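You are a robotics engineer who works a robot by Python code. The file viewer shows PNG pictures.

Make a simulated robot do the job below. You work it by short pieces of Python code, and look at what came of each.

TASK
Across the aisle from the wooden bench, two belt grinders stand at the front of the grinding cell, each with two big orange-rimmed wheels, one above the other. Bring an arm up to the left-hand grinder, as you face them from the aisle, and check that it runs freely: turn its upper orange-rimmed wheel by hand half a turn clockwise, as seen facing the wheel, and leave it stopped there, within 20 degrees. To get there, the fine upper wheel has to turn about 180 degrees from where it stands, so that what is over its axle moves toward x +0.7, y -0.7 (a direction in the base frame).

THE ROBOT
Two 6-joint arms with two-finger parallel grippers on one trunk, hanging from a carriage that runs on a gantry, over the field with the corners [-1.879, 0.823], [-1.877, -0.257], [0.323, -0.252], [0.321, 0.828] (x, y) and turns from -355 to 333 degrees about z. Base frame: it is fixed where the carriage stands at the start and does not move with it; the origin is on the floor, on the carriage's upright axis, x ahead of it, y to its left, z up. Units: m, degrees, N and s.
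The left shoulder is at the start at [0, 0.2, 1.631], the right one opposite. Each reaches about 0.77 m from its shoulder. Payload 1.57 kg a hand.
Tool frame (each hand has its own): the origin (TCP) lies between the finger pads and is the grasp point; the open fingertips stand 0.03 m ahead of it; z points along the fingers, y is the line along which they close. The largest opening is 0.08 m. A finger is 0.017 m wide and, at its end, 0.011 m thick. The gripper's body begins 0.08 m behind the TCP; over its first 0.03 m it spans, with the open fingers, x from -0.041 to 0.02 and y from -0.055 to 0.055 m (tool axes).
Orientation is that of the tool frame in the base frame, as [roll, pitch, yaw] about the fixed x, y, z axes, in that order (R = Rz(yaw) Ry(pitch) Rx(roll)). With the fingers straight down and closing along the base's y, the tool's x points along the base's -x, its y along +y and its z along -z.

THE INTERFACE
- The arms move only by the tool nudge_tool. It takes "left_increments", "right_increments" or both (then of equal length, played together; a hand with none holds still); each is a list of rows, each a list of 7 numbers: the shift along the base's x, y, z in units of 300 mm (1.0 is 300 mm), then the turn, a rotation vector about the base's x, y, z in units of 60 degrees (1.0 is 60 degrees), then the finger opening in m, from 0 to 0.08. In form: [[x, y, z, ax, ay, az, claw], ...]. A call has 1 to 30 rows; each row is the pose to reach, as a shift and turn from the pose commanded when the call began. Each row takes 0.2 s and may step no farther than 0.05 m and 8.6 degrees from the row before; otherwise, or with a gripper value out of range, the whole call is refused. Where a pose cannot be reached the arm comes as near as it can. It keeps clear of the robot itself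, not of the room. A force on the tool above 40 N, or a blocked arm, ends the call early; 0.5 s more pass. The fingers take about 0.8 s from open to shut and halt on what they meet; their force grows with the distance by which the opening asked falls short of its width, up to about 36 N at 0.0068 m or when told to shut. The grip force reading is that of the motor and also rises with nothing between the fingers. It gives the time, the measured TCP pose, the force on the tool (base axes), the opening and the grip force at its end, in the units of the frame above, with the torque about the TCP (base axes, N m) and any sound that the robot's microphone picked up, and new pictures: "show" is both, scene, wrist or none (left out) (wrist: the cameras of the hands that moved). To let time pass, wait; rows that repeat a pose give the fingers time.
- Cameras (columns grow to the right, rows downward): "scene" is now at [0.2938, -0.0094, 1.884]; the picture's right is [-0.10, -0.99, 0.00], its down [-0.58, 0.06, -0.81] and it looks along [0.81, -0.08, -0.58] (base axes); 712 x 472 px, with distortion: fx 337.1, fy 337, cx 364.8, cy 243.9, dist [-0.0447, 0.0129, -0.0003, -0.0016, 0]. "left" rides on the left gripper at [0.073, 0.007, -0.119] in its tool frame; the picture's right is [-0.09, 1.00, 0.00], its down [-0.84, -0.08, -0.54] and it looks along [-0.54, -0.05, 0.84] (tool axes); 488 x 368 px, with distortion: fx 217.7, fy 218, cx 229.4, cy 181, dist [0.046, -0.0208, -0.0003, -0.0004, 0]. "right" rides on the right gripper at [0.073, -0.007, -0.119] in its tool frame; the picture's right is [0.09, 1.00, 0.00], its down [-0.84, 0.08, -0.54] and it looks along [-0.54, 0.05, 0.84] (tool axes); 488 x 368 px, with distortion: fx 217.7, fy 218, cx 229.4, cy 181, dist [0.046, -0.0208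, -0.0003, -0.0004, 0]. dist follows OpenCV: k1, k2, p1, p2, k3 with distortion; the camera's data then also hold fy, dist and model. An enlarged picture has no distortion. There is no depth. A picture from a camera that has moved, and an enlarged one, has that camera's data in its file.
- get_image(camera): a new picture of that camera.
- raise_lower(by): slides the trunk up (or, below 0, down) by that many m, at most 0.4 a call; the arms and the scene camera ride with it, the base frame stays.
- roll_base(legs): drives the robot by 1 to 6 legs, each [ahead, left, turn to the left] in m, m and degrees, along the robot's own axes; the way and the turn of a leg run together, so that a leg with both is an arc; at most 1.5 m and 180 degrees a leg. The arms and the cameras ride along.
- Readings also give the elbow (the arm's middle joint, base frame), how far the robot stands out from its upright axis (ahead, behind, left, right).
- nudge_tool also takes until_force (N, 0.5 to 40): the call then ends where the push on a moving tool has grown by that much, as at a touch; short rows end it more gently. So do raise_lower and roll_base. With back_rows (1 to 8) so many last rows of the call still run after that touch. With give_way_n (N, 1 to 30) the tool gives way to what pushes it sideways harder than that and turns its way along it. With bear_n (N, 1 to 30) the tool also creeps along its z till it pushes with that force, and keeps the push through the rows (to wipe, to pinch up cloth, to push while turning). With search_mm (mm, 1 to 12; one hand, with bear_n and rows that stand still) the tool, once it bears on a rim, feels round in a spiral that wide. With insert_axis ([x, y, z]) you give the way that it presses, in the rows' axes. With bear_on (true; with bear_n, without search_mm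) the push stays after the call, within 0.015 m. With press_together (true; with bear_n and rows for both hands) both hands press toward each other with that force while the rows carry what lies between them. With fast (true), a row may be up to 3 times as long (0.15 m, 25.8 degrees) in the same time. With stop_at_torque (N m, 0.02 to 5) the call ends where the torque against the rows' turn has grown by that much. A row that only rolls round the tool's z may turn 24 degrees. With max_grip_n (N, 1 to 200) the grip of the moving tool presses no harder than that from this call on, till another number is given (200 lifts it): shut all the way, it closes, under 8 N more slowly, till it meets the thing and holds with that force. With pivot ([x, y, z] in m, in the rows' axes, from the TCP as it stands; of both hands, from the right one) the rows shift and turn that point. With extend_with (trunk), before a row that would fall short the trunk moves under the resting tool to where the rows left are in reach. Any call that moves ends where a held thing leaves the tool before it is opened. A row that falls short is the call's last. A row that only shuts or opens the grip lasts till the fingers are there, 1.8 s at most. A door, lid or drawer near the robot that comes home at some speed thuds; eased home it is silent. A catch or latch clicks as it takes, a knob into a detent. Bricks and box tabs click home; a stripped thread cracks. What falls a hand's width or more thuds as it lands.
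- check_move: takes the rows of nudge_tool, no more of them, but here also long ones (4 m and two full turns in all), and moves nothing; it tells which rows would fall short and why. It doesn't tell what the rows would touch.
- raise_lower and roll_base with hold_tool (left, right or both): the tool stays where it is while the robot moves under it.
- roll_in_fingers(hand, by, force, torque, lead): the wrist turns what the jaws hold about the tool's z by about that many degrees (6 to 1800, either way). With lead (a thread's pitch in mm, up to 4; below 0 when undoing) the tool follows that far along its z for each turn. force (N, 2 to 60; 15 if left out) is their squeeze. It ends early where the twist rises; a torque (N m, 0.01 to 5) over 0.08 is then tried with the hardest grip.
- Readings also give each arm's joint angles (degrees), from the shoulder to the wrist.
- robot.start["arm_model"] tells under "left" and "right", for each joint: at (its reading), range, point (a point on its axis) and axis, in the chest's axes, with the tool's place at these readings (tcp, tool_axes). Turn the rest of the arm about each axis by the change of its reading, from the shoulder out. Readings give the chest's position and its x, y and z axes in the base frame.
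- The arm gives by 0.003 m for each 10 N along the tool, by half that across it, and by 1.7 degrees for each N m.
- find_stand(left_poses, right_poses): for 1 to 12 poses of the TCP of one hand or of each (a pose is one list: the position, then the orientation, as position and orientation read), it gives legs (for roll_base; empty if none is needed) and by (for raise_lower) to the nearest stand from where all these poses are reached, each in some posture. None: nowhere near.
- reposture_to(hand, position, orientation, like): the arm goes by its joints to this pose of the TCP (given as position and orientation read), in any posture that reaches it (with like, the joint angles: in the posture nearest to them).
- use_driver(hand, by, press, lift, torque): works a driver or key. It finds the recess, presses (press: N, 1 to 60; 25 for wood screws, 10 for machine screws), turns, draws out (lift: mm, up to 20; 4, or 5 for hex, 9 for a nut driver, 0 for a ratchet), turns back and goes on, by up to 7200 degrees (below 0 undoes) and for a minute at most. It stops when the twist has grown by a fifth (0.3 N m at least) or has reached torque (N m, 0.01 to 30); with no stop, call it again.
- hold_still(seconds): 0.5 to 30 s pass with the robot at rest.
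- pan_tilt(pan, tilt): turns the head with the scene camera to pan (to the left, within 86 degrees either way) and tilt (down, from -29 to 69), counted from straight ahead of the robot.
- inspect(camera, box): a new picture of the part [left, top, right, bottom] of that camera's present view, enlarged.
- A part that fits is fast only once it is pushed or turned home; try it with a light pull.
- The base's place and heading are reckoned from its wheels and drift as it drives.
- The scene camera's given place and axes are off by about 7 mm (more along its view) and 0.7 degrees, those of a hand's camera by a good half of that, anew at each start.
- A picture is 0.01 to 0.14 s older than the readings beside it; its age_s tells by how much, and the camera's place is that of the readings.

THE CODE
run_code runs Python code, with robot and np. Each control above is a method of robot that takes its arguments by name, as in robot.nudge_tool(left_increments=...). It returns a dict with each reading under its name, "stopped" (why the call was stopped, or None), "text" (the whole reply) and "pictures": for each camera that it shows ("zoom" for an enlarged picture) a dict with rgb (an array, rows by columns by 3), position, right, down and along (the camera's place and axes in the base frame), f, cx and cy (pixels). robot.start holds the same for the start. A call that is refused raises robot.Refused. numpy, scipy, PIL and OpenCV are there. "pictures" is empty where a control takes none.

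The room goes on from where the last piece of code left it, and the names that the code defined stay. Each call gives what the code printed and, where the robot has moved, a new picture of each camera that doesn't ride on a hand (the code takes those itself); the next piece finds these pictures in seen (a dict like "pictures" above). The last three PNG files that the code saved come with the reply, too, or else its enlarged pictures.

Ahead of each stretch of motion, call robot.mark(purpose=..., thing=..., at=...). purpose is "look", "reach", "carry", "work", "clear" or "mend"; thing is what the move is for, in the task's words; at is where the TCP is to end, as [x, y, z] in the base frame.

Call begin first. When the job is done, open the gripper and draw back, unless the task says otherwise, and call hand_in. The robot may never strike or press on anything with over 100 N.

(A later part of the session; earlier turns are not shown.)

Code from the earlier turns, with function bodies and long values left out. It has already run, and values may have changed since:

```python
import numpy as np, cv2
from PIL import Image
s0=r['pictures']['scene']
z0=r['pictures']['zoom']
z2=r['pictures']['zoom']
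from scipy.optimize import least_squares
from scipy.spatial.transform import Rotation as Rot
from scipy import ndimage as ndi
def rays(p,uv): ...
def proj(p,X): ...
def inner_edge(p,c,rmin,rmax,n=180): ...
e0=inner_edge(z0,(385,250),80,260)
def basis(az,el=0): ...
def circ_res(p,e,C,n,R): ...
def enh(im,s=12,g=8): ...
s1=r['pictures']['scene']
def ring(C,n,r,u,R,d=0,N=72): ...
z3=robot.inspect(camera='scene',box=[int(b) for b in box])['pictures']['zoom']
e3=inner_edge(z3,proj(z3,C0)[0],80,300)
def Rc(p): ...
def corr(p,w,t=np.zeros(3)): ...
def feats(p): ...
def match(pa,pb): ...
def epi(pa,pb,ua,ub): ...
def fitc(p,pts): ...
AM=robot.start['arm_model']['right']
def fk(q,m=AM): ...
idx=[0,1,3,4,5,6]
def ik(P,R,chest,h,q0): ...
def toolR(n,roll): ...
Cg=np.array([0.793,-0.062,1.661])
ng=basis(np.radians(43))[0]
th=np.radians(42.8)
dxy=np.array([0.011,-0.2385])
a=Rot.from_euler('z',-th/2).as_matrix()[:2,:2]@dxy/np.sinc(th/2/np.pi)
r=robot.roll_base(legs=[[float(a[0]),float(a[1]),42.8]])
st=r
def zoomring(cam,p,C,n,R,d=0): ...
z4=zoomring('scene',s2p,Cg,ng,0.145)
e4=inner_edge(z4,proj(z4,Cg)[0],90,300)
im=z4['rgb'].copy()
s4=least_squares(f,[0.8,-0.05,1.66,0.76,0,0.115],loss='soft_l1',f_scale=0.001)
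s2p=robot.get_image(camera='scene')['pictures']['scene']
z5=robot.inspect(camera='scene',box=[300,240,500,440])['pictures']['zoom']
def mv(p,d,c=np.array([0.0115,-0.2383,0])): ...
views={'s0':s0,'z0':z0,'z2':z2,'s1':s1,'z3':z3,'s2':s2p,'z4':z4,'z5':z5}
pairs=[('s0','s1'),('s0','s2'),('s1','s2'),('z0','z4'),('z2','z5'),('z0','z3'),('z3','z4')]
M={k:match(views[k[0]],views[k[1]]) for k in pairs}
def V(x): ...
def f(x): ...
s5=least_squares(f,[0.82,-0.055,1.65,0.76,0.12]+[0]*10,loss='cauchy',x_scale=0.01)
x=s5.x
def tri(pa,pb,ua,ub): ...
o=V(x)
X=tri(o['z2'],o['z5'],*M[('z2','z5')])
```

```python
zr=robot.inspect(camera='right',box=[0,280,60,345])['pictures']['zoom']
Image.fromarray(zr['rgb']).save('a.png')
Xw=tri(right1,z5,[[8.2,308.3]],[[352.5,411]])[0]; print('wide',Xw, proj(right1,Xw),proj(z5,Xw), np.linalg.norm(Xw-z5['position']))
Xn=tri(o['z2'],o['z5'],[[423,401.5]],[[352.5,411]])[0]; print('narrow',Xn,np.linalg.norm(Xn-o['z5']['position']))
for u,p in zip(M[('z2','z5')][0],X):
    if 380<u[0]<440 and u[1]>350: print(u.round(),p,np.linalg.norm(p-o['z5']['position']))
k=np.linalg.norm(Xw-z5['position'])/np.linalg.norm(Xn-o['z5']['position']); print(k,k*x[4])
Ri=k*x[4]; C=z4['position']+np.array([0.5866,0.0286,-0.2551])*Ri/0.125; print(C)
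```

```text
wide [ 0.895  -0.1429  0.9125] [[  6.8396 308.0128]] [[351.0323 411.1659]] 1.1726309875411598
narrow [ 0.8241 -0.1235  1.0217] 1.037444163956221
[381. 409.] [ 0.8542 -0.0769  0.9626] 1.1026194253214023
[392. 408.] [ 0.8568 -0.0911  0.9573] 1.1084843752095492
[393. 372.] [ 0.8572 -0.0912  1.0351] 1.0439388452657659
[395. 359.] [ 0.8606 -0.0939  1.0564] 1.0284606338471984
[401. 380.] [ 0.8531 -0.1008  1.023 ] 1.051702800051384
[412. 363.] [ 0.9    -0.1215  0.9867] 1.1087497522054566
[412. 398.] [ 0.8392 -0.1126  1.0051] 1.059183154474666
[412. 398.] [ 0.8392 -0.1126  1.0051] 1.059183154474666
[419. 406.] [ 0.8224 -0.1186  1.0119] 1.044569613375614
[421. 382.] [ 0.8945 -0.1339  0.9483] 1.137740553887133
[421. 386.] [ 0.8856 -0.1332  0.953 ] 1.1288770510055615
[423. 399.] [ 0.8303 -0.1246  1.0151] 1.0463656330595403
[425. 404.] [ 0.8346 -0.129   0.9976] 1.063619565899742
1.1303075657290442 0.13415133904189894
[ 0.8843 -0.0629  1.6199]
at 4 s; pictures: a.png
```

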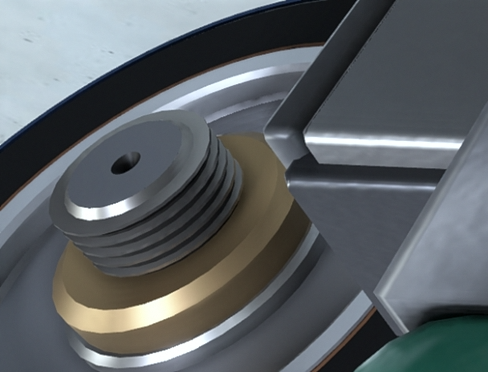

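```python
n,rt,up=basis(np.radians(43.5))
chest=np.array(st['chest position']); h=43.13
for dx in (0.07,0.08,0.09):
    print(dx)
    for d in (-0.12,-0.10,-0.036,-0.02):
        q,e=ik(C+d*n,toolR(n,-60),chest+[dx,0,0],h,[0,60,0,60,0,-30,0]); print('  ',d,q.round(1),round(e,4))
def pose(r): return np.array(r['right_position']),Rot.from_euler('xyz',r['right_orientation'],degrees=True).as_matrix()
def rows_from(P0,R0,poses,g):
    g=np.broadcast_to(g,len(poses))
    return [[*map(float,(P-P0)/0.3),*map(float,Rot.from_matrix(R@R0.T).as_rotvec(degrees=True)/60),float(gg)] for (P,R),gg in zip(poses,g)]
Pt=C-0.105*n-[0.075,0,0]
q1,e=ik(Pt,toolR(n,-60),chest,h,[0,60,0,60,0,-30,0]); q0=np.array(st['right_joint angles']); print(Pt,q1)
Rz=Rot.from_euler('z',h,degrees=True).as_matrix()
def ease(N,a=0.2):
    t=(np.arange(N)+0.5)/N; v=np.minimum(1,np.minimum(t,1-t)/a); return np.cumsum(v)/v.sum()
poses=[]
P0,R0=pose(st); pe=P0-(chest+Rz@fk(q0)[0])
for s_ in ease(26):
    p,R,pts=fk(q0+(q1-q0)*s_); P=chest+Rz@p+pe*(1-s_); poses.append((P,Rz@R))
    print(round(s_,2),P.round(3),'depth',round((P-C)@n,3),'right',round((P-C)@rt,3))
rows=rows_from(P0,R0,poses,0.08)
print(np.linalg.norm(np.diff([P0]+[p for p,_ in poses],axis=0),axis=1).max(), max(np.degrees(Rot.from_matrix(a[1]@b[1].T).magnitude()) for a,b in zip(poses,poses[1:])))
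print(robot.check_move(right_increments=rows)['text'])
```

```text
0.07
   -0.12 [ 31.8  49.    0.   92.   38.9 -57.9 -83.2] 0.0
   -0.1 [ 30.4  51.6   0.   86.   38.9 -54.5 -85.1] 0.0
   -0.036 [ 26.6  61.9   0.   61.6  42.7 -42.  -94.5] 0.0
   -0.02 [ 25.8  65.5   0.   53.2  45.7 -38.1 -98.9] 0.0
0.08
   -0.12 [ 31.5  47.7   0.   95.4  37.9 -59.3 -81.7] 0.0
   -0.1 [ 30.1  50.1   0.   89.5  37.7 -56.  -83.4] 0.0
   -0.036 [ 26.3  59.8   0.   66.5  40.3 -43.9 -91.4] 0.0
   -0.02 [ 25.5  63.    0.   58.9  42.4 -40.2 -94.9] 0.0
0.09
   -0.12 [ 31.2  46.4   0.   98.6  36.9 -60.7 -80.2] 0.0
   -0.1 [ 29.8  48.7   0.   92.9  36.6 -57.5 -81.7] 0.0
   -0.036 [ 25.9  57.9   0.   71.   38.2 -45.7 -88.8] 0.0
   -0.02 [ 25.1  60.8   0.   64.   39.8 -42.2 -91.7] 0.0
[ 0.7332 -0.1352  1.6199] [ 30.5805  50.1806   0.      89.2828  38.2771 -56.1197 -83.7431]
0.0 [ 0.394 -0.123  1.001] depth -0.398 right -0.294
0.02 [ 0.401 -0.118  1.006] depth -0.389 right -0.293
0.04 [ 0.413 -0.109  1.014] depth -0.374 right -0.291
0.07 [ 0.43  -0.097  1.026] depth -0.353 right -0.288
0.12 [ 0.452 -0.083  1.043] depth -0.328 right -0.283
0.16 [ 0.478 -0.069  1.064] depth -0.299 right -0.275
0.21 [ 0.504 -0.057  1.087] depth -0.272 right -0.266
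0.26 [ 0.529 -0.047  1.112] depth -0.247 right -0.256
0.31 [ 0.555 -0.04   1.139] depth -0.223 right -0.244
0.36 [ 0.579 -0.034  1.167] depth -0.202 right -0.231
0.4 [ 0.602 -0.031  1.197] depth -0.183 right -0.217
0.45 [ 0.625 -0.03   1.228] depth -0.166 right -0.203
0.5 [ 0.645 -0.031  1.261] depth -0.152 right -0.188
0.55 [ 0.664 -0.034  1.294] depth -0.14 right -0.172
0.6 [ 0.682 -0.039  1.328] depth -0.131 right -0.157
0.64 [ 0.697 -0.046  1.363] depth -0.125 right -0.141
0.69 [ 0.71  -0.055  1.398] depth -0.121 right -0.126
0.74 [ 0.72  -0.065  1.433] depth -0.12 right -0.112
0.79 [ 0.728 -0.076  1.469] depth -0.122 right -0.098
0.84 [ 0.734 -0.088  1.504] depth -0.126 right -0.085
0.88 [ 0.737 -0.101  1.539] depth -0.133 right -0.074
0.93 [ 0.737 -0.113  1.568] depth -0.141 right -0.065
0.96 [ 0.736 -0.123  1.591] depth -0.149 right -0.059
0.98 [ 0.735 -0.13   1.607] depth -0.154 right -0.055
1.0 [ 0.734 -0.134  1.617] depth -0.158 right -0.052
1.0 [ 0.733 -0.135  1.62 ] depth -0.159 right -0.052
0.038511477753522136 6.310120732943695
right hand would fall short: row 15 (row 15: joint 5 at its end (1 is at the shoulder); short by 0.04 m and 5.0 degrees; another posture of the arm reaches the last pose; with extend_with the robot looks for a place from which the rows are in reach)
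at 4 s; pictures: scene
```

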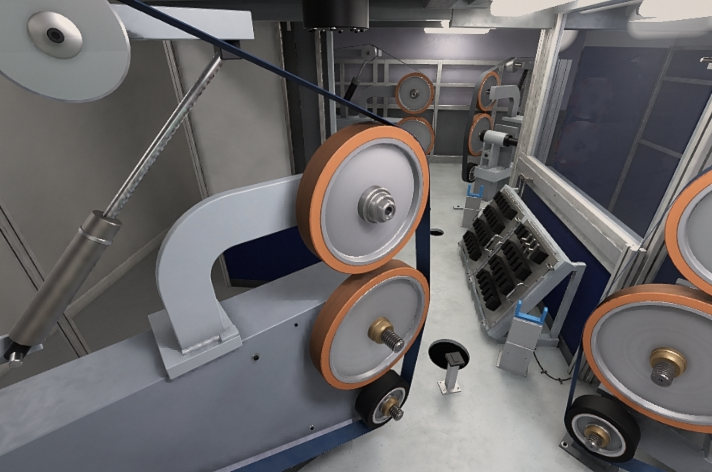

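```python
Pt=C-0.09*n-[0.06,0,0]
q1,e=ik(Pt,toolR(n,-60),chest,h,[0,60,0,60,0,-30,0]); print(Pt,q1)
poses=[]
for s_ in ease(24):
    w=np.full(7,s_); w[3]=s_+0.55*s_*(1-s_); w[1]=s_-0.9*s_*(1-s_); w[0]=s_-0.5*s_*(1-s_)
    q=q0+(q1-q0)*w; q[5]+=4*np.sin(np.pi*s_)
    p,R,pts=fk(q); P=chest+Rz@p+pe*(1-s_); poses.append((P,Rz@R))
print(np.array([[(P-C)@n,(P-C)@rt,P[2]] for P,_ in poses]).round(3).T)
rows=rows_from(P0,R0,poses,0.08)
print(np.linalg.norm(np.diff([P0]+[p for p,_ in poses],axis=0),axis=1).max(), max(np.degrees(Rot.from_matrix(a[1]@b[1].T).magnitude()) for a,b in zip(poses,poses[1:])))
ck=robot.check_move(right_increments=rows)['text']; print(ck)
if 'fall short' not in ck:
    robot.mark(purpose='reach',thing='upper orange-rimmed wheel of the left-hand grinder',at=[float(v) for v in Pt])
    st=robot.nudge_tool(right_increments=rows,show='wrist'); print(st['text'])
    Pc,Rcmd=poses[-1]
    h1=st['pictures']['right']; Image.fromarray(h1['rgb']).resize((976,736),Image.LANCZOS).save('h1.png')
```

```text
[ 0.7591 -0.1249  1.6199] [ 30.0254  54.5099   0.      78.9029  40.4834 -51.1971 -88.1406]
[[-0.397 -0.386 -0.369 -0.344 -0.314 -0.283 -0.254 -0.227 -0.202 -0.18  -0.16  -0.144 -0.13  -0.119 -0.111 -0.106 -0.104 -0.106 -0.11  -0.116 -0.123
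  -0.128 -0.132 -0.134]
 [-0.295 -0.295 -0.296 -0.297 -0.296 -0.293 -0.288 -0.281 -0.272 -0.26  -0.247 -0.232 -0.216 -0.198 -0.179 -0.159 -0.139 -0.118 -0.096 -0.076 -0.061
  -0.05  -0.043 -0.041]
 [ 1.001  1.006  1.014  1.028  1.048  1.071  1.098  1.127  1.158  1.191  1.225  1.26   1.296  1.333  1.371  1.409  1.446  1.484  1.522  1.558  1.585
   1.604  1.616  1.62 ]]
0.04365129775285702 6.153587343458265
every row is in reach
time: 9.1
left_position: [0.1586, 0.1294, 1.0004]
left_orientation: [180.0, 0.0, -137.0]
left_ft_force: [0.1, 0.2, 0.0]
left_wrist_torque: [-0.02, -0.02, -0.04]
left_finger_gap: 0.0801
left_gripper_force: 0.0
left_joint angles: [-5.0, 35.3, 0.0, 14.6, 0.0, -49.9, 5.0]
left_elbow: [0.0321, 0.03, 1.4029]
right_position: [0.7609, -0.1246, 1.6211]
right_orientation: [-90.3, 30.2, -46.6]
right_ft_force: [-0.2, 0.5, -0.4]
right_wrist_torque: [-0.02, 0.01, 0.01]
right_finger_gap: 0.08
right_gripper_force: 0.0
right_joint angles: [30.1, 55.0, 0.0, 78.2, 40.6, -51.4, -88.0]
right_elbow: [0.4075, -0.3244, 1.4854]
right joints allow a turn about the tool's z of: [260.0, -80.0]
trunk travel left (down, up): [-0.63, 0.006]
robot x, y, heading: [0.0127, -0.2421, 43.2]
stands out: [0.655, 0.094, 0.268, 0.522]
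chest position: [0.0115, -0.2385, 1.6313]
chest axes: [[0.7297, 0.6838, 0.0], [-0.6838, 0.7297, 0.0], [0.0, 0.0, 1.0]]
head pan, tilt: [-38.1, 30.0]
at 9 s; pictures: scene, h1.png
```

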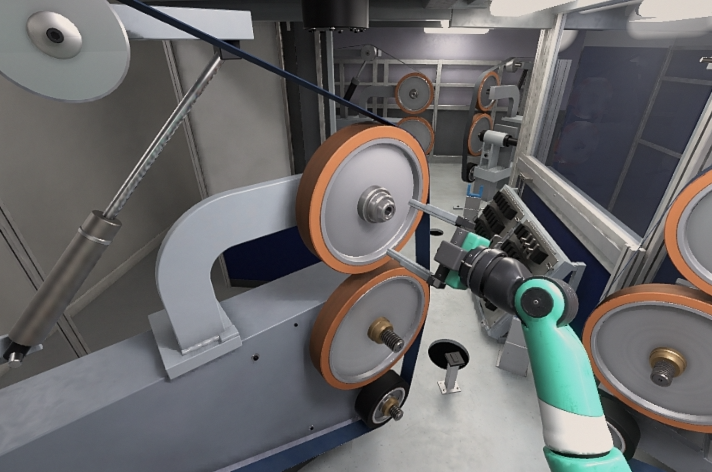

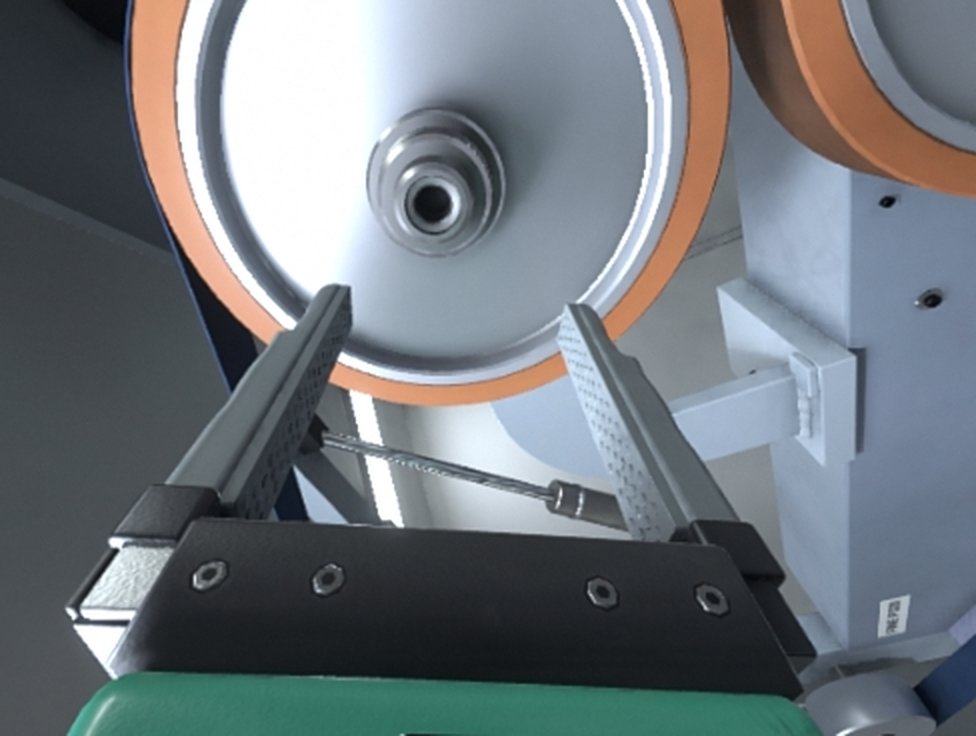

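```python
h1=robot.get_image(camera='right')['pictures']['right']
eh=inner_edge(h1,(219,85),60,200); eh=eh[eh[:,1]>3]
def f(x):
    n_=basis(x[3],0)[0]
    return np.r_[circ_res(corr(z4,x[5:8],x[8:11]),e4,x[:3],n_,x[4])/0.0005,circ_res(corr(h1,x[11:14],x[14:17]),eh,x[:3],n_,x[4])/0.0007,x[5:8]/0.008,x[8:11]/0.005,x[11:14]/0.005,x[14:17]/0.003]
s6=least_squares(f,[*C,0.76,0.134]+[0]*12,loss='soft_l1',x_scale=0.01); x=s6.x
print(x[:3],np.degrees(x[3]),x[4],np.degrees(x[5:8]),x[8:11],np.degrees(x[11:14]),x[14:]); print(np.sqrt(np.diag(np.linalg.inv(s6.jac.T@s6.jac))))
C=x[:3].copy(); n,rt,up=basis(x[3]); Ri=x[4]; W,T,Wh,Th=x[5:8],x[8:11],x[11:14],x[14:17]
zh=robot.inspect(camera='right',box=[175,48,265,135])['pictures']['zoom']
zs=robot.inspect(camera='scene',box=[345,175,410,235])['pictures']['zoom']
zf=robot.inspect(camera='scene',box=[345,170,480,290])['pictures']['zoom']
Image.fromarray(zh['rgb']).resize((976,744),Image.LANCZOS).save('a.png'); print(zh['rgb'].shape)
Image.fromarray(zs['rgb']).resize((1424,950),Image.LANCZOS).save('b.png'); Image.fromarray(zf['rgb']).save('c.png')
```

```text
[ 0.8381 -0.0896  1.6164] 39.42217177709844 0.10649630588635263 [-0.4487  3.2242  2.47  ] [-0.0052  0.0055  0.102 ] [-0.44    0.4361  0.2574] [-0.0028  0.0013 -0.0011]
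[0.0072 0.0093 0.0047 0.0159 0.0058 0.0103 0.0154 0.0147 0.0085 0.0066 0.025  0.0114 0.0095 0.0074 0.0045 0.0034 0.0033]
(372, 488, 3)
at 9 s; pictures: a.png, b.png, c.png
```

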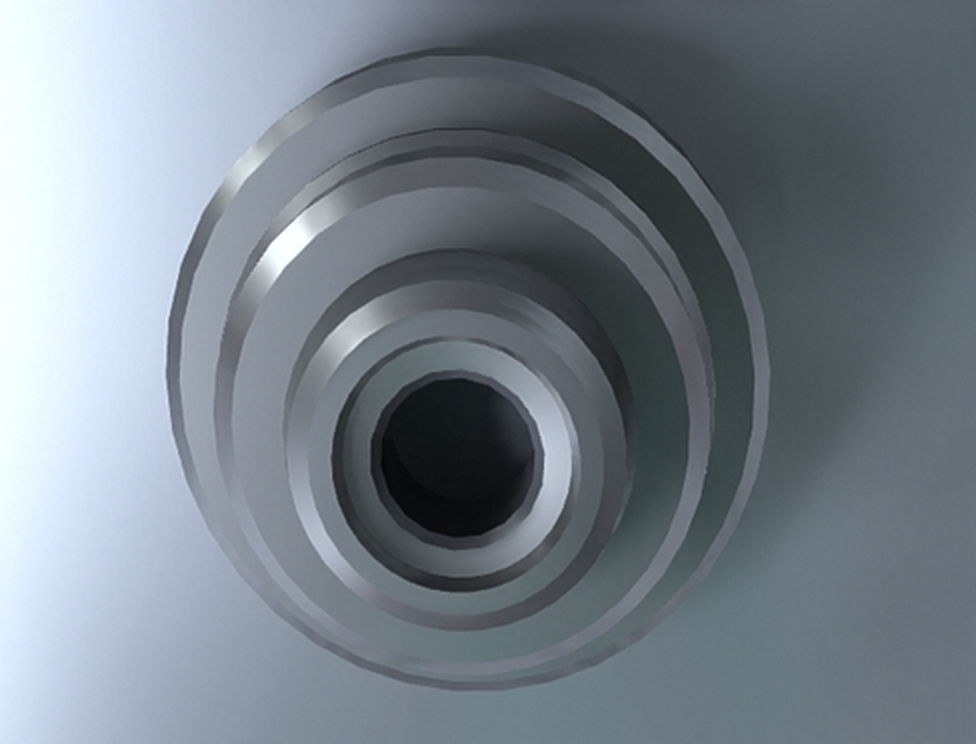

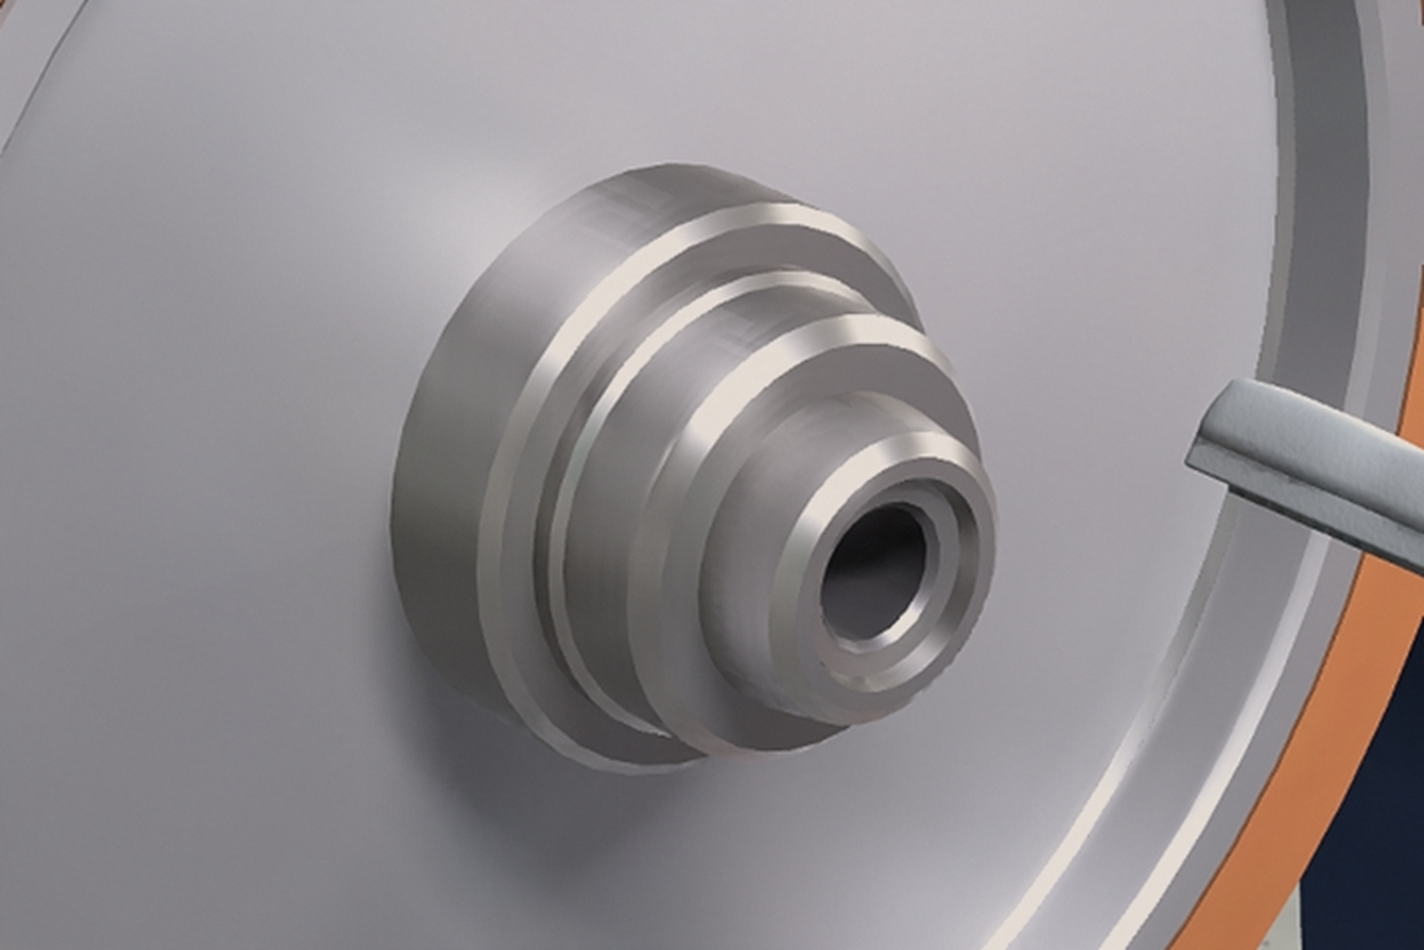

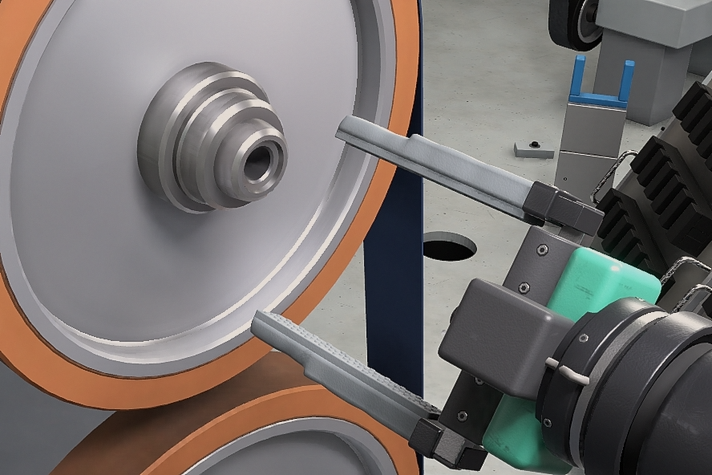

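```python
print({k:v for k,v in h1.items() if k!='rgb'}); print({k:v for k,v in zs.items() if k!='rgb'})
s=least_squares(lambda x: circ_res(h1,eh,x[:3],basis(x[3],x[4])[0],0.125),[0.85,-0.06,1.62,0.76,0],loss='cauchy',f_scale=0.001); print(s.x[:3],np.degrees(s.x[3:]),np.median(np.abs(s.fun)), s.x[:3]-h1['position'])
Xt=tri(zh,zs,[[457/2,463/2]],[[897/2,585/2]])[0]; print('tip',Xt,proj(zh,Xt)*2,proj(zs,Xt)*2,zh['f'],zs['f'])
P,R=pose(st)
tips=np.array([P+R@[0,sy*0.04,0.03] for sy in (-1,1)]); print(proj(zf,tips),proj(h1,tips)*2)
im=cv2.resize(h1['rgb'],None,fx=2,fy=2)
for q in eh: cv2.circle(im,(int(round(2*q[0])),int(round(2*q[1]))),2,(0,255,0),-1)
Image.fromarray(im).save('a.png')
```

```text
{'position': array([ 0.7204, -0.2554,  1.5881]), 'right': array([-0.2948,  0.3024, -0.9065]), 'down': array([-0.9165,  0.1792,  0.3578]), 'along': array([0.2705, 0.9362, 0.2243]), 'f': 217.7, 'cx': 229.4, 'cy': 181.0, 'fy': 218.0, 'dist': array([ 0.046 , -0.0208, -0.0003, -0.0004,  0.    ]), 'model': 'radial', 'age_s': 0.085}
{'position': array([ 0.2549, -0.0938,  1.8937]), 'right': array([ 0.0886, -0.9961,  0.    ]), 'down': array([-0.4973, -0.0442, -0.8664]), 'along': array([ 0.863 ,  0.0767, -0.4993]), 'f': 2654.5, 'cx': 255.2, 'cy': 544.4, 'age_s': 0.085}
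[ 0.8601 -0.0594  1.6188] [37.631   0.7692] 0.0003360649377195657 [0.1397 0.196  0.0307]
tip [ 0.8448 -0.0867  1.6213] [[418.6967 456.7209]] [[882.1638 614.9338]] 952.1 2654.5
[[330.7561 151.9983]
 [257.9334 315.594 ]] [[346.3802 305.4648]
 [556.1987 322.6917]]
at 9 s; pictures: a.png
```

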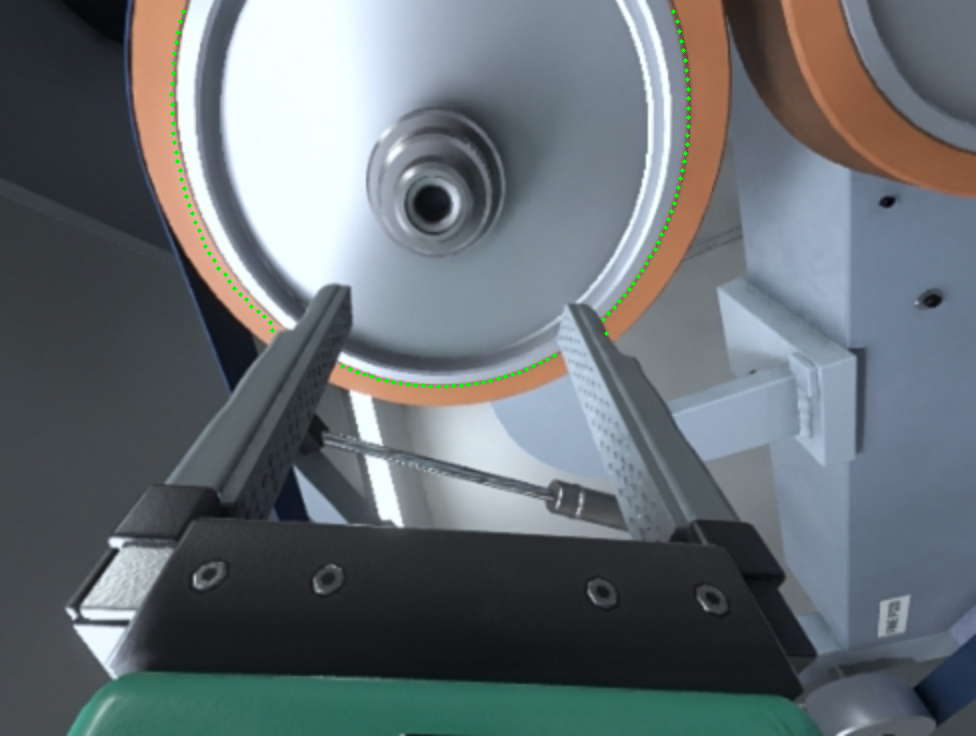

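```python
def edge_model(p,C,n,R,dr=0.008,d=0,N=360,sign=1):
    _,r_,u_=basis(np.arctan2(n[1],n[0])); im=p['rgb'].astype(float); s=(im[...,0]-im[...,2])/(im.sum(2)+30)
    H,Wd=s.shape; out=[]
    for a in np.linspace(0,2*np.pi,N,endpoint=False):
        rr=R+sign*np.linspace(-dr,dr,161); uv=proj(p,C+d*n+rr[:,None]*(np.sin(a)*r_+np.cos(a)*u_))
        if uv.min()<2 or uv[:,0].max()>Wd-3 or uv[:,1].max()>H-3: continue
        v=ndi.map_coordinates(s,[uv[:,1],uv[:,0]],order=1)
        if v[:15].mean()>0.05 or v[-15:].mean()<0.15: continue
        k=np.where(v>(v[:15].mean()+v[-15:].mean())/2)[0][0]; out.append(uv[k])
    return np.array(out).reshape(-1,2)
Ch=np.array([0.8601,-0.0594,1.6188]); nh=basis(np.radians(37.6))[0]
tiles=[robot.inspect(camera='right',box=b)['pictures']['zoom'] for b in ([50,0,190,105],[70,90,210,195],[150,110,290,215],[240,90,380,195],[260,0,400,105])]
E=[edge_model(t,Ch,nh,0.125) for t in tiles]; print([len(e) for e in E])
s=least_squares(lambda x: np.concatenate([circ_res(t,e,x[:3],basis(x[3],x[4])[0],0.125) for t,e in zip(tiles,E) if len(e)]),[0.85,-0.06,1.62,0.76,0],loss='cauchy',f_scale=0.0003); print(s.x[:3],np.degrees(s.x[3:]),np.median(np.abs(s.fun)))
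hub_h={'s1':np.array([[167,375],[460,47],[770,380],[470,691],[230,175],[690,155]])/2,'cb':np.array([[332,460],[455,337],[580,465],[460,592]])/2,'s2':np.array([[215,410],[460,156],[711,415],[470,677]])/2,'s3':np.array([[285,455],[455,280],[627,455],[460,631]])/2}
hub_s={'s1':np.array([[476,570],[525,385],[640,250],[790,201],[630,774]])/2,'cb':np.array([[811,620],[925,479],[981,545],[870,693]])/2,'s2':np.array([[626,600],[690,425],[860,314],[750,757]])/2,'s3':np.array([[768,620],[805,505],[925,430],[998,540],[850,727]])/2}
keys=list(hub_h)
def f(x):
    n_=basis(x[3],0)[0]; cs=lambda p:corr(p,x[5:8],x[8:11]); ch=lambda p:corr(p,x[11:14],x[14:17])
    o=[circ_res(cs(z4),e4,x[:3],n_,x[4])/0.001]+[circ_res(ch(t),e,x[:3],n_,x[4])/0.001 for t,e in zip(tiles,E) if len(e)]
    for i,k in enumerate(keys):
        d,R_=x[17+2*i:19+2*i]
        o+=[circ_res(ch(zh),hub_h[k],x[:3]+d*n_,n_,R_)/0.0003,circ_res(cs(zs),hub_s[k],x[:3]+d*n_,n_,R_)/0.0003]
    o=np.concatenate(o); o=np.sign(o)*np.sqrt(np.log1p(o**2))
    return np.r_[o,x[5:8]/0.008,x[8:11]/0.005,x[11:14]/0.005,x[14:17]/0.003]
s6=least_squares(f,[0.872,-0.058,1.622,0.75,0.13]+[0]*12+[-0.002,0.037,-0.038,0.012,-0.02,0.028,-0.036,0.017],x_scale=0.01); x=s6.x
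print(x[:3],np.degrees(x[3]),x[4],np.degrees(x[5:8]),x[8:11],np.degrees(x[11:14]),x[14:17],dict(zip(keys,x[17:].reshape(-1,2))),s6.cost); print(np.sqrt(np.diag(np.linalg.inv(s6.jac.T@s6.jac))))
ims=[]
for t,e in zip(tiles,E):
    im=t['rgb'].copy()
    for q in e: cv2.circle(im,(int(round(q[0])),int(round(q[1]))),1,(0,255,0),-1)
    ims.append(im)
Image.fromarray(np.vstack([np.hstack([ims[0],ims[2],ims[4]]),np.hstack([ims[1],ims[2],ims[3]])])).save('a.png')
```

```text
[37, 58, 72, 67, 40]
[ 0.8656 -0.0606  1.6187] [41.6282 -0.3289] 8.92878152125437e-05
[ 0.873  -0.0545  1.6202] 43.42189849224224 0.131373210376898 [-0.2613 -0.1077  0.1317] [-0.0076  0.0003  0.0042] [-0.1799  0.1186  0.0901] [-0.0013  0.0007 -0.0028] {'s1': array([-0.0018,  0.0376]), 'cb': array([-0.0366,  0.0136]), 's2': array([-0.0199,  0.0289]), 's3': array([-0.0342,  0.0188])} 19.531181470770726
[0.0039 0.0032 0.0027 0.0041 0.0013 0.0042 0.0044 0.0052 0.0035 0.0034 0.0048 0.0038 0.0033 0.0043 0.0027 0.003  0.0027 0.0003 0.0004 0.0005 0.0002
 0.0004 0.0003 0.0004 0.0002]
at 9 s; pictures: a.png
```

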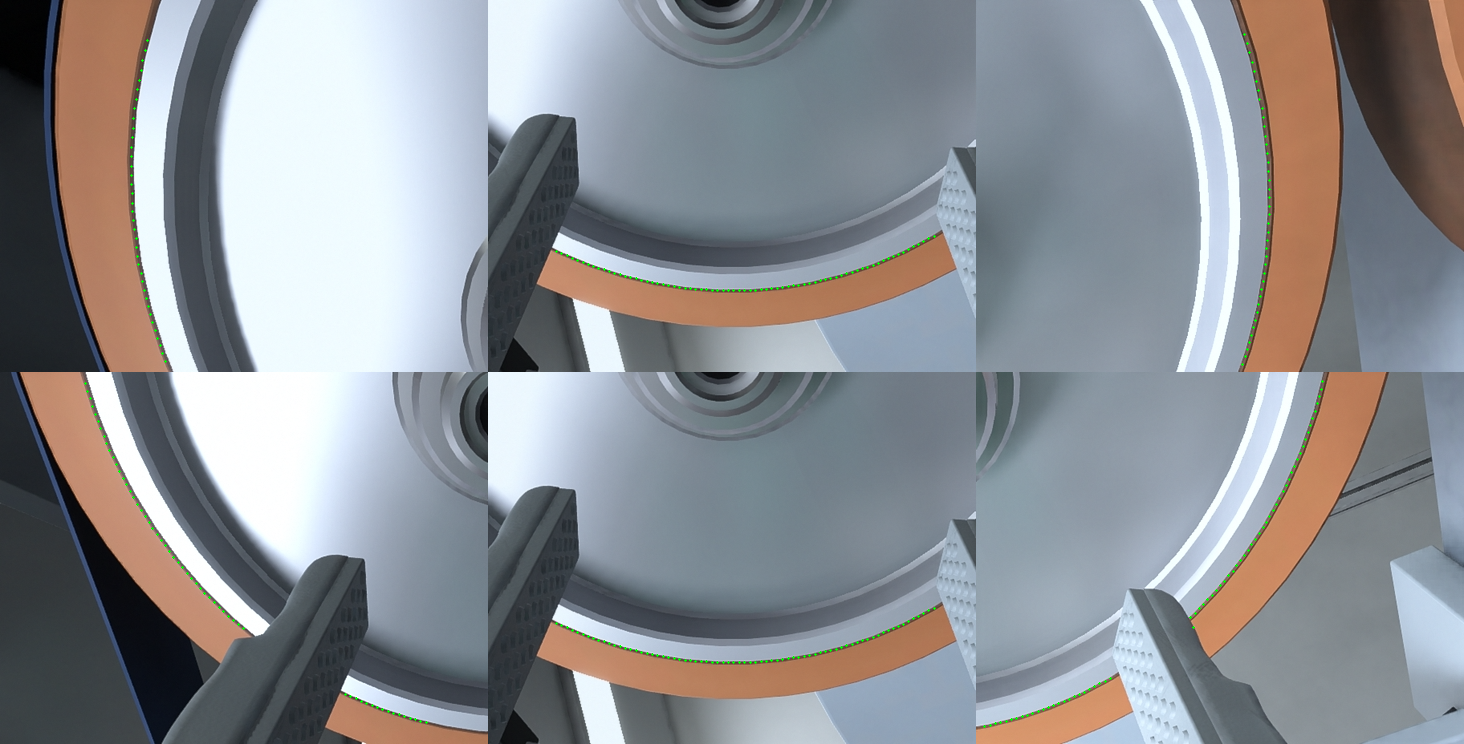

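```python
f0=f
def f(x):
    cs=lambda p:corr(p,x[5:8],x[8:11]); ch=lambda p:corr(p,x[11:14],x[14:17]); w,g,zt=x[25:28]
    tp=lambda sx,sy:P+R@[sx*w,sy*g,zt]
    o=np.r_[(proj(ch(tiles[2]),[tp(1,-1),tp(-1,-1)])-[[87,118],[91,178]]).ravel()/3,(proj(ch(tiles[3]),[tp(1,1),tp(-1,1)])-[[152,217],[138,280]]).ravel()/3,(proj(cs(zf),[tp(-1,-1),tp(-1,1)])-[[335,135],[257,311]]).ravel()/2]
    return np.r_[f0(x[:25]),o,(g-0.04)/0.001,(zt-0.03)/0.001]
s7=least_squares(f,[*s6.x,0.006,0.04,0.03],x_scale=0.01); x=s7.x
print(x[:3],np.degrees(x[3]),x[4],np.degrees(x[5:8]),x[8:11],np.degrees(x[11:14]),x[14:17],x[17:],s7.cost,s7.fun[-14:].round(1))
C=x[:3].copy(); n,rt,up=basis(x[3]); Ri=x[4]; W,T,Wh,Th=x[5:8],x[8:11],x[11:14],x[14:17]; HUB=dict(zip(keys,x[17:25].reshape(-1,2)))
print('tcp rel',(P-C)@n,(P-C)@rt,(P-C)@up)
dv=(C-0.082*n-P); leg=Rz.T@dv; print(leg)
for d in (-0.082,-0.037):
    for ro in (-60,120): print(ik(C+d*n,toolR(n,ro),chest+[dv[0],dv[1],0],h,[30,60,0,60,40,-40,ro-30])[0].round(1))
if s7.cost<40 and abs(leg[0]-0.048)<0.01:
    robot.mark(purpose='reach',thing='upper orange-rimmed wheel of the left-hand grinder',at=[float(v) for v in C-0.037*n])
    st=robot.roll_base(legs=[[float(leg[0]),float(leg[1]),0]]); print(st['text'])
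    h2=robot.get_image(camera='right')['pictures']['right']; Image.fromarray(h2['rgb']).resize((976,736),Image.LANCZOS).save('h2.png')
```

```text
[ 0.8719 -0.0584  1.6205] 43.34774818004015 0.13040326962555635 [-0.2482 -0.0279  0.1412] [-0.0046  0.0003  0.0079] [-0.1171  0.0969  0.0412] [-0.0024  0.0007 -0.0047] [-0.0018  0.0373 -0.0363  0.0135 -0.0198  0.0287 -0.0339  0.0186  0.0076  0.0413  0.0302] 22.379959311144855 [ 0.2 -0.3 -0.2  0.6  0.3  0.3 -0.  -0.5 -0.1  0.5  0.5 -0.9  1.3  0.2]
tcp rel -0.12616712797722182 -0.028040351318004145 0.0005640731629772411
[ 0.0443 -0.0279 -0.0006]
[ 30.   54.8   0.   78.3  40.4 -50.9 -88.2]
[ 30.   54.8   0.   78.3  40.4 -50.9  91.8]
[ 27.4  62.7   0.   59.8  44.2 -41.7 -96. ]
[ 27.4  62.7   0.   59.8  44.2 -41.7  84. ]
time: 10.2
left_position: [0.2108, 0.1379, 1.0006]
left_orientation: [180.0, 0.0, -137.0]
left_ft_force: [0.2, 1.0, 0.6]
left_wrist_torque: [-0.02, 0.0, -0.02]
left_finger_gap: 0.0801
left_gripper_force: 0.1
left_joint angles: [-5.1, 35.3, 0.0, 14.6, 0.0, -49.9, 5.1]
left_elbow: [0.0835, 0.0409, 1.4004]
right_position: [0.8129, -0.116, 1.6207]
right_orientation: [-90.3, 30.2, -46.6]
right_ft_force: [-0.9, -0.5, 0.3]
right_wrist_torque: [0.04, 0.0, -0.03]
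right_finger_gap: 0.08
right_gripper_force: 0.2
right_joint angles: [30.1, 54.9, 0.0, 78.3, 40.5, -51.3, -88.0]
right_elbow: [0.4615, -0.3132, 1.4831]
trunk travel left (down, up): [-0.63, 0.006]
robot x, y, heading: [0.0605, -0.2295, 43.4]
stands out: [0.655, 0.094, 0.268, 0.521]
chest position: [0.0638, -0.2289, 1.6311]
chest axes: [[0.7297, 0.6838, 0.0], [-0.6838, 0.7297, 0.0], [0.0, 0.0, 1.0]]
head pan, tilt: [-38.1, 30.0]
at 10 s; pictures: scene, h2.png
```

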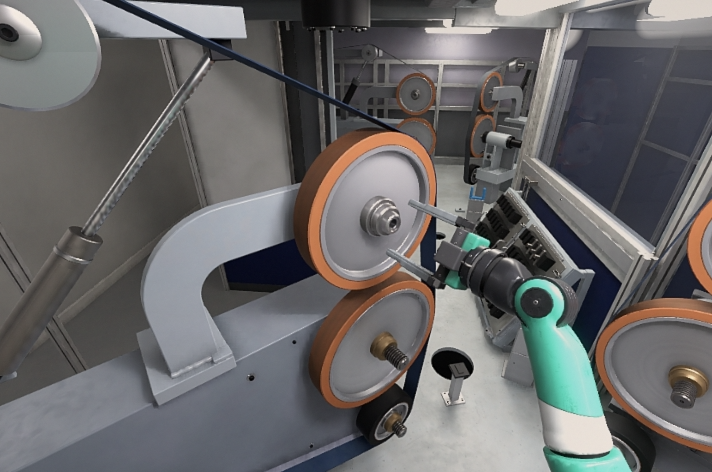

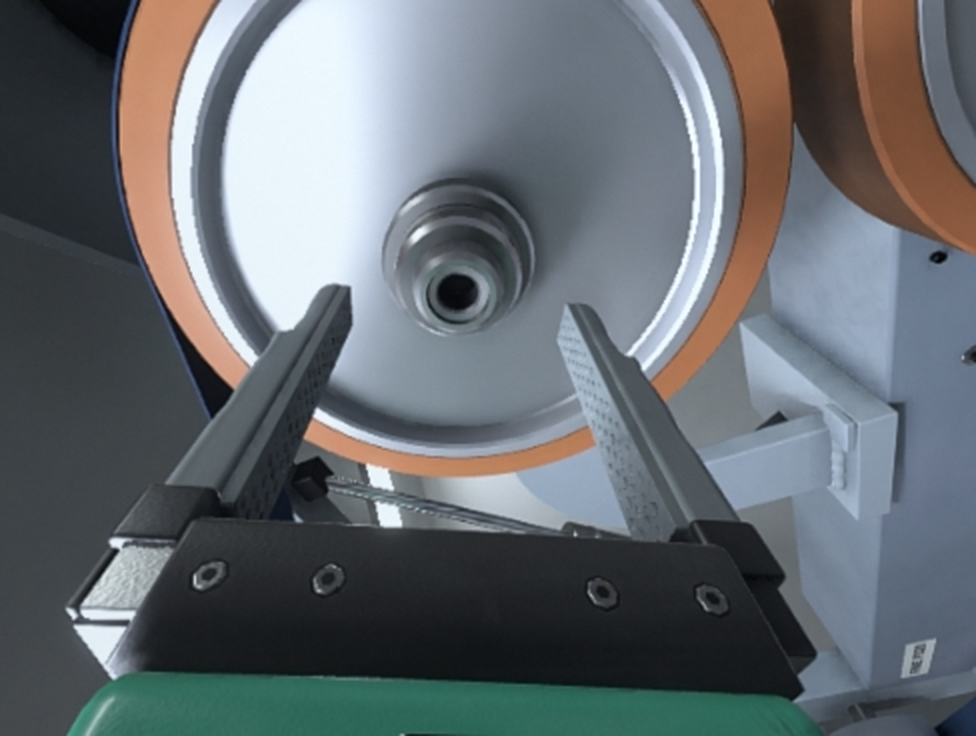

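```python
cs=lambda p:corr(p,W,T); ch=lambda p:corr(p,Wh,Th)
def measure(C,n):
    z=robot.inspect(camera='scene',box=[285,120,445,295])['pictures']['zoom']
    tl=[robot.inspect(camera='right',box=b)['pictures']['zoom'] for b in ([50,0,190,105],[60,90,200,195],[160,140,300,245],[260,90,400,195],[280,0,420,105])]
    vs=[cs(z)]+[ch(t) for t in tl]; E=[edge_model(v,C,n,Ri,dr=0.010) for v in vs]
    res=lambda x,ii:np.concatenate([circ_res(vs[i],E[i],x[:3],basis(x[3])[0],Ri) for i in ii if len(E[i])])
    for ii in ([0],range(1,6),range(6)):
        s=least_squares(res,[*C,0.757],args=(ii,),loss='cauchy',f_scale=0.0003); print(s.x[:3],np.degrees(s.x[3]).round(2),np.median(np.abs(s.fun)).round(5),len(s.fun))
    return s.x
xx=measure(C,n); C=xx[:3].copy(); n,rt,up=basis(xx[3])
P,R=pose(st); print('tcp rel',(P-C)@n,(P-C)@rt,(P-C)@up)
BOX=[[290,122,410,202],[285,170,405,250],[290,215,410,295],[345,130,465,210],[345,205,465,285]]
def grab(N=4):
    out=[]
    for b in BOX:
        ps=[robot.inspect(camera='scene',box=b)['pictures']['zoom'] for _ in range(N)]
        p=dict(ps[0]); p['rgb']=np.mean([q['rgb'].astype(float) for q in ps],0); out.append(cs(p))
    return out
ANG=np.radians(np.arange(-180,180,0.25))
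def unwrap(ps,Rr,Dd):
    Rr,Dd=np.broadcast_arrays(Rr,Dd)
    X=C+Dd[:,None,None]*n+Rr[:,None,None]*(np.sin(ANG)[None,:,None]*rt+np.cos(ANG)[None,:,None]*up)
    acc=np.zeros(X.shape); ws=np.zeros(X.shape[:2])
    for p in ps:
        uv=proj(p,X.reshape(-1,3)).reshape(*X.shape[:2],2).astype(np.float32); H,Wd=p['rgb'].shape[:2]
        w=np.clip(np.minimum(np.minimum(uv[...,0],Wd-1-uv[...,0]),np.minimum(uv[...,1],H-1-uv[...,1])),0,80)
        acc+=cv2.remap(p['rgb'].astype(np.float32),uv[...,0],uv[...,1],cv2.INTER_LINEAR)*w[...,None]; ws+=w
    return acc/np.maximum(ws,1e-6)[...,None]
def strips(ps): return {'tread':unwrap(ps,0.1533,np.linspace(0.052,0.0,105)),'face':unwrap(ps,np.linspace(0.154,0.118,73),0.0),'hub1':unwrap(ps,0.0373,np.linspace(0.016,-0.003,60)),'hub2':unwrap(ps,0.0287,np.linspace(-0.006,-0.021,50))}
def hp(a,s=40,g=1500):
    l=np.log(a.mean(2)+5); l=ndi.gaussian_filter(l,(1,2)); return np.clip(128+g*(l-ndi.gaussian_filter1d(l,s,axis=1,mode='wrap')),0,255)
def show(S,name):
    Image.fromarray(np.vstack([np.vstack([v,np.dstack([hp(v)]*3)]) for v in S.values()]).astype(np.uint8)).save(name)
G0=grab(); S0=strips(G0); show(S0,'u0.png')
```

```text
[ 0.871  -0.0583  1.6206] 43.48 8e-05 343
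[ 0.8708 -0.0582  1.6219] 42.77 0.0001 232
[ 0.8714 -0.0583  1.6205] 43.43 0.0002 575
tcp rel -0.08214317340675113 0.0017080210999108492 0.00015362167154120423
at 10 s; pictures: u0.png
```

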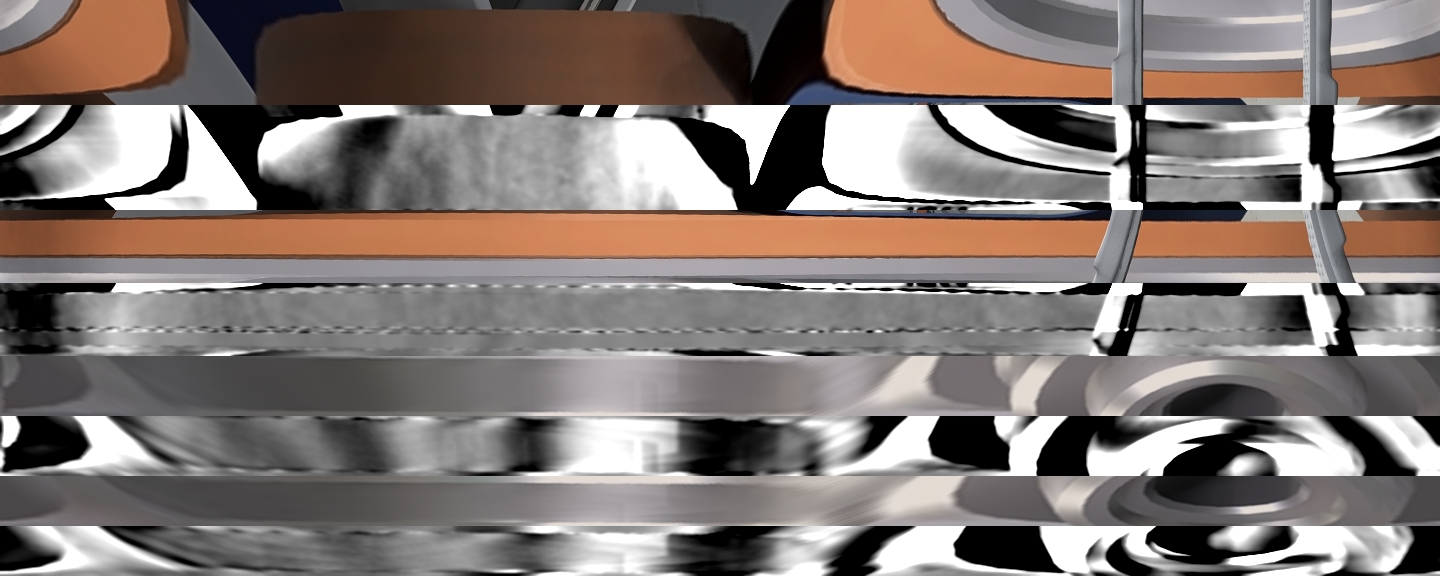

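```python
Pg=C-0.038*n; Rg=toolR(n,-60)
dR=Rot.from_matrix(Rg@R.T).as_rotvec()
ss=ease(5,0.3); poses=[(P+(Pg-P)*s_,Rot.from_rotvec(dR*s_).as_matrix()@R) for s_ in ss]
rows=rows_from(P,R,poses,0.08-0.008*ss)
robot.mark(purpose='reach',thing='upper orange-rimmed wheel of the left-hand grinder',at=[float(v) for v in Pg])
st=robot.nudge_tool(right_increments=rows,until_force=8)
def rep(st):
    P,R=pose(st); print(st['stopped'],'rel',np.array([(P-C)@n,(P-C)@rt,(P-C)@up]),'roll',round(np.degrees(np.arctan2(-R[:,0]@rt,-R[:,0]@up)),2),'F',st['right_ft_force'],'T',st['right_wrist_torque'],'Tn',round(np.array(st['right_wrist_torque'])@n,3),'gap',st['right_finger_gap'],st['right_gripper_force'],st['right_joint angles'])
rep(st)
if not st['stopped']:
    st=robot.nudge_tool(right_increments=[[0,0,0,0,0,0,0.0]],max_grip_n=30,show='wrist'); rep(st); print(st['text'])
    Image.fromarray(st['pictures']['right']['rgb']).resize((976,736),Image.LANCZOS).save('h3.png')
Image.fromarray(robot.inspect(camera='scene',box=[340,170,440,260])['pictures']['zoom']['rgb']).save('a.png')
```

```text
None rel [-0.0391 -0.0012 -0.0002] roll -60.0 F [-0.9, 0.1, -0.2] T [-0.01, 0.02, -0.01] Tn 0.006 gap 0.0708 0.1 [27.4, 62.3, 0.0, 60.5, 44.5, -42.0, -96.1]
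None rel [-0.039  -0.001   0.0001] roll -60.0 F [-0.7, -0.8, 0.4] T [0.07, -0.04, 0.12] Tn 0.023 gap 0.0566 29.1 [27.4, 62.4, 0.0, 60.5, 44.5, -42.0, -96.1]
time: 13.7
left_position: [0.2112, 0.138, 1.0007]
left_orientation: [180.0, 0.0, -137.0]
left_ft_force: [1.0, 0.6, -0.1]
left_mean force: [0.07, -0.22, 0.04]
left_wrist_torque: [0.0, -0.03, -0.01]
left_finger_gap: 0.0801
left_gripper_force: 0.1
left_joint angles: [-5.0, 35.3, 0.0, 14.6, 0.0, -49.9, 5.0]
left_elbow: [0.0835, 0.0409, 1.4004]
right_position: [0.8424, -0.0844, 1.6206]
right_orientation: [-89.8, 30.0, -46.2]
right_ft_force: [-0.7, -0.8, 0.4]
right_mean force: [0.3, -0.09, 0.34]
right_wrist_torque: [0.07, -0.04, 0.12]
right_finger_gap: 0.0566
right_gripper_force: 29.1
right_joint angles: [27.4, 62.4, 0.0, 60.5, 44.5, -42.0, -96.1]
right_elbow: [0.4734, -0.3007, 1.5179]
right joints allow a turn about the tool's z of: [260.0, -70.0]
trunk travel left (down, up): [-0.63, 0.006]
robot x, y, heading: [0.0608, -0.2294, 43.4]
stands out: [0.699, 0.094, 0.268, 0.52]
chest position: [0.0641, -0.2288, 1.6311]
chest axes: [[0.7297, 0.6838, 0.0], [-0.6838, 0.7297, 0.0], [0.0, 0.0, 1.0]]
head pan, tilt: [-38.1, 30.0]
at 14 s; pictures: scene, h3.png, a.png
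```

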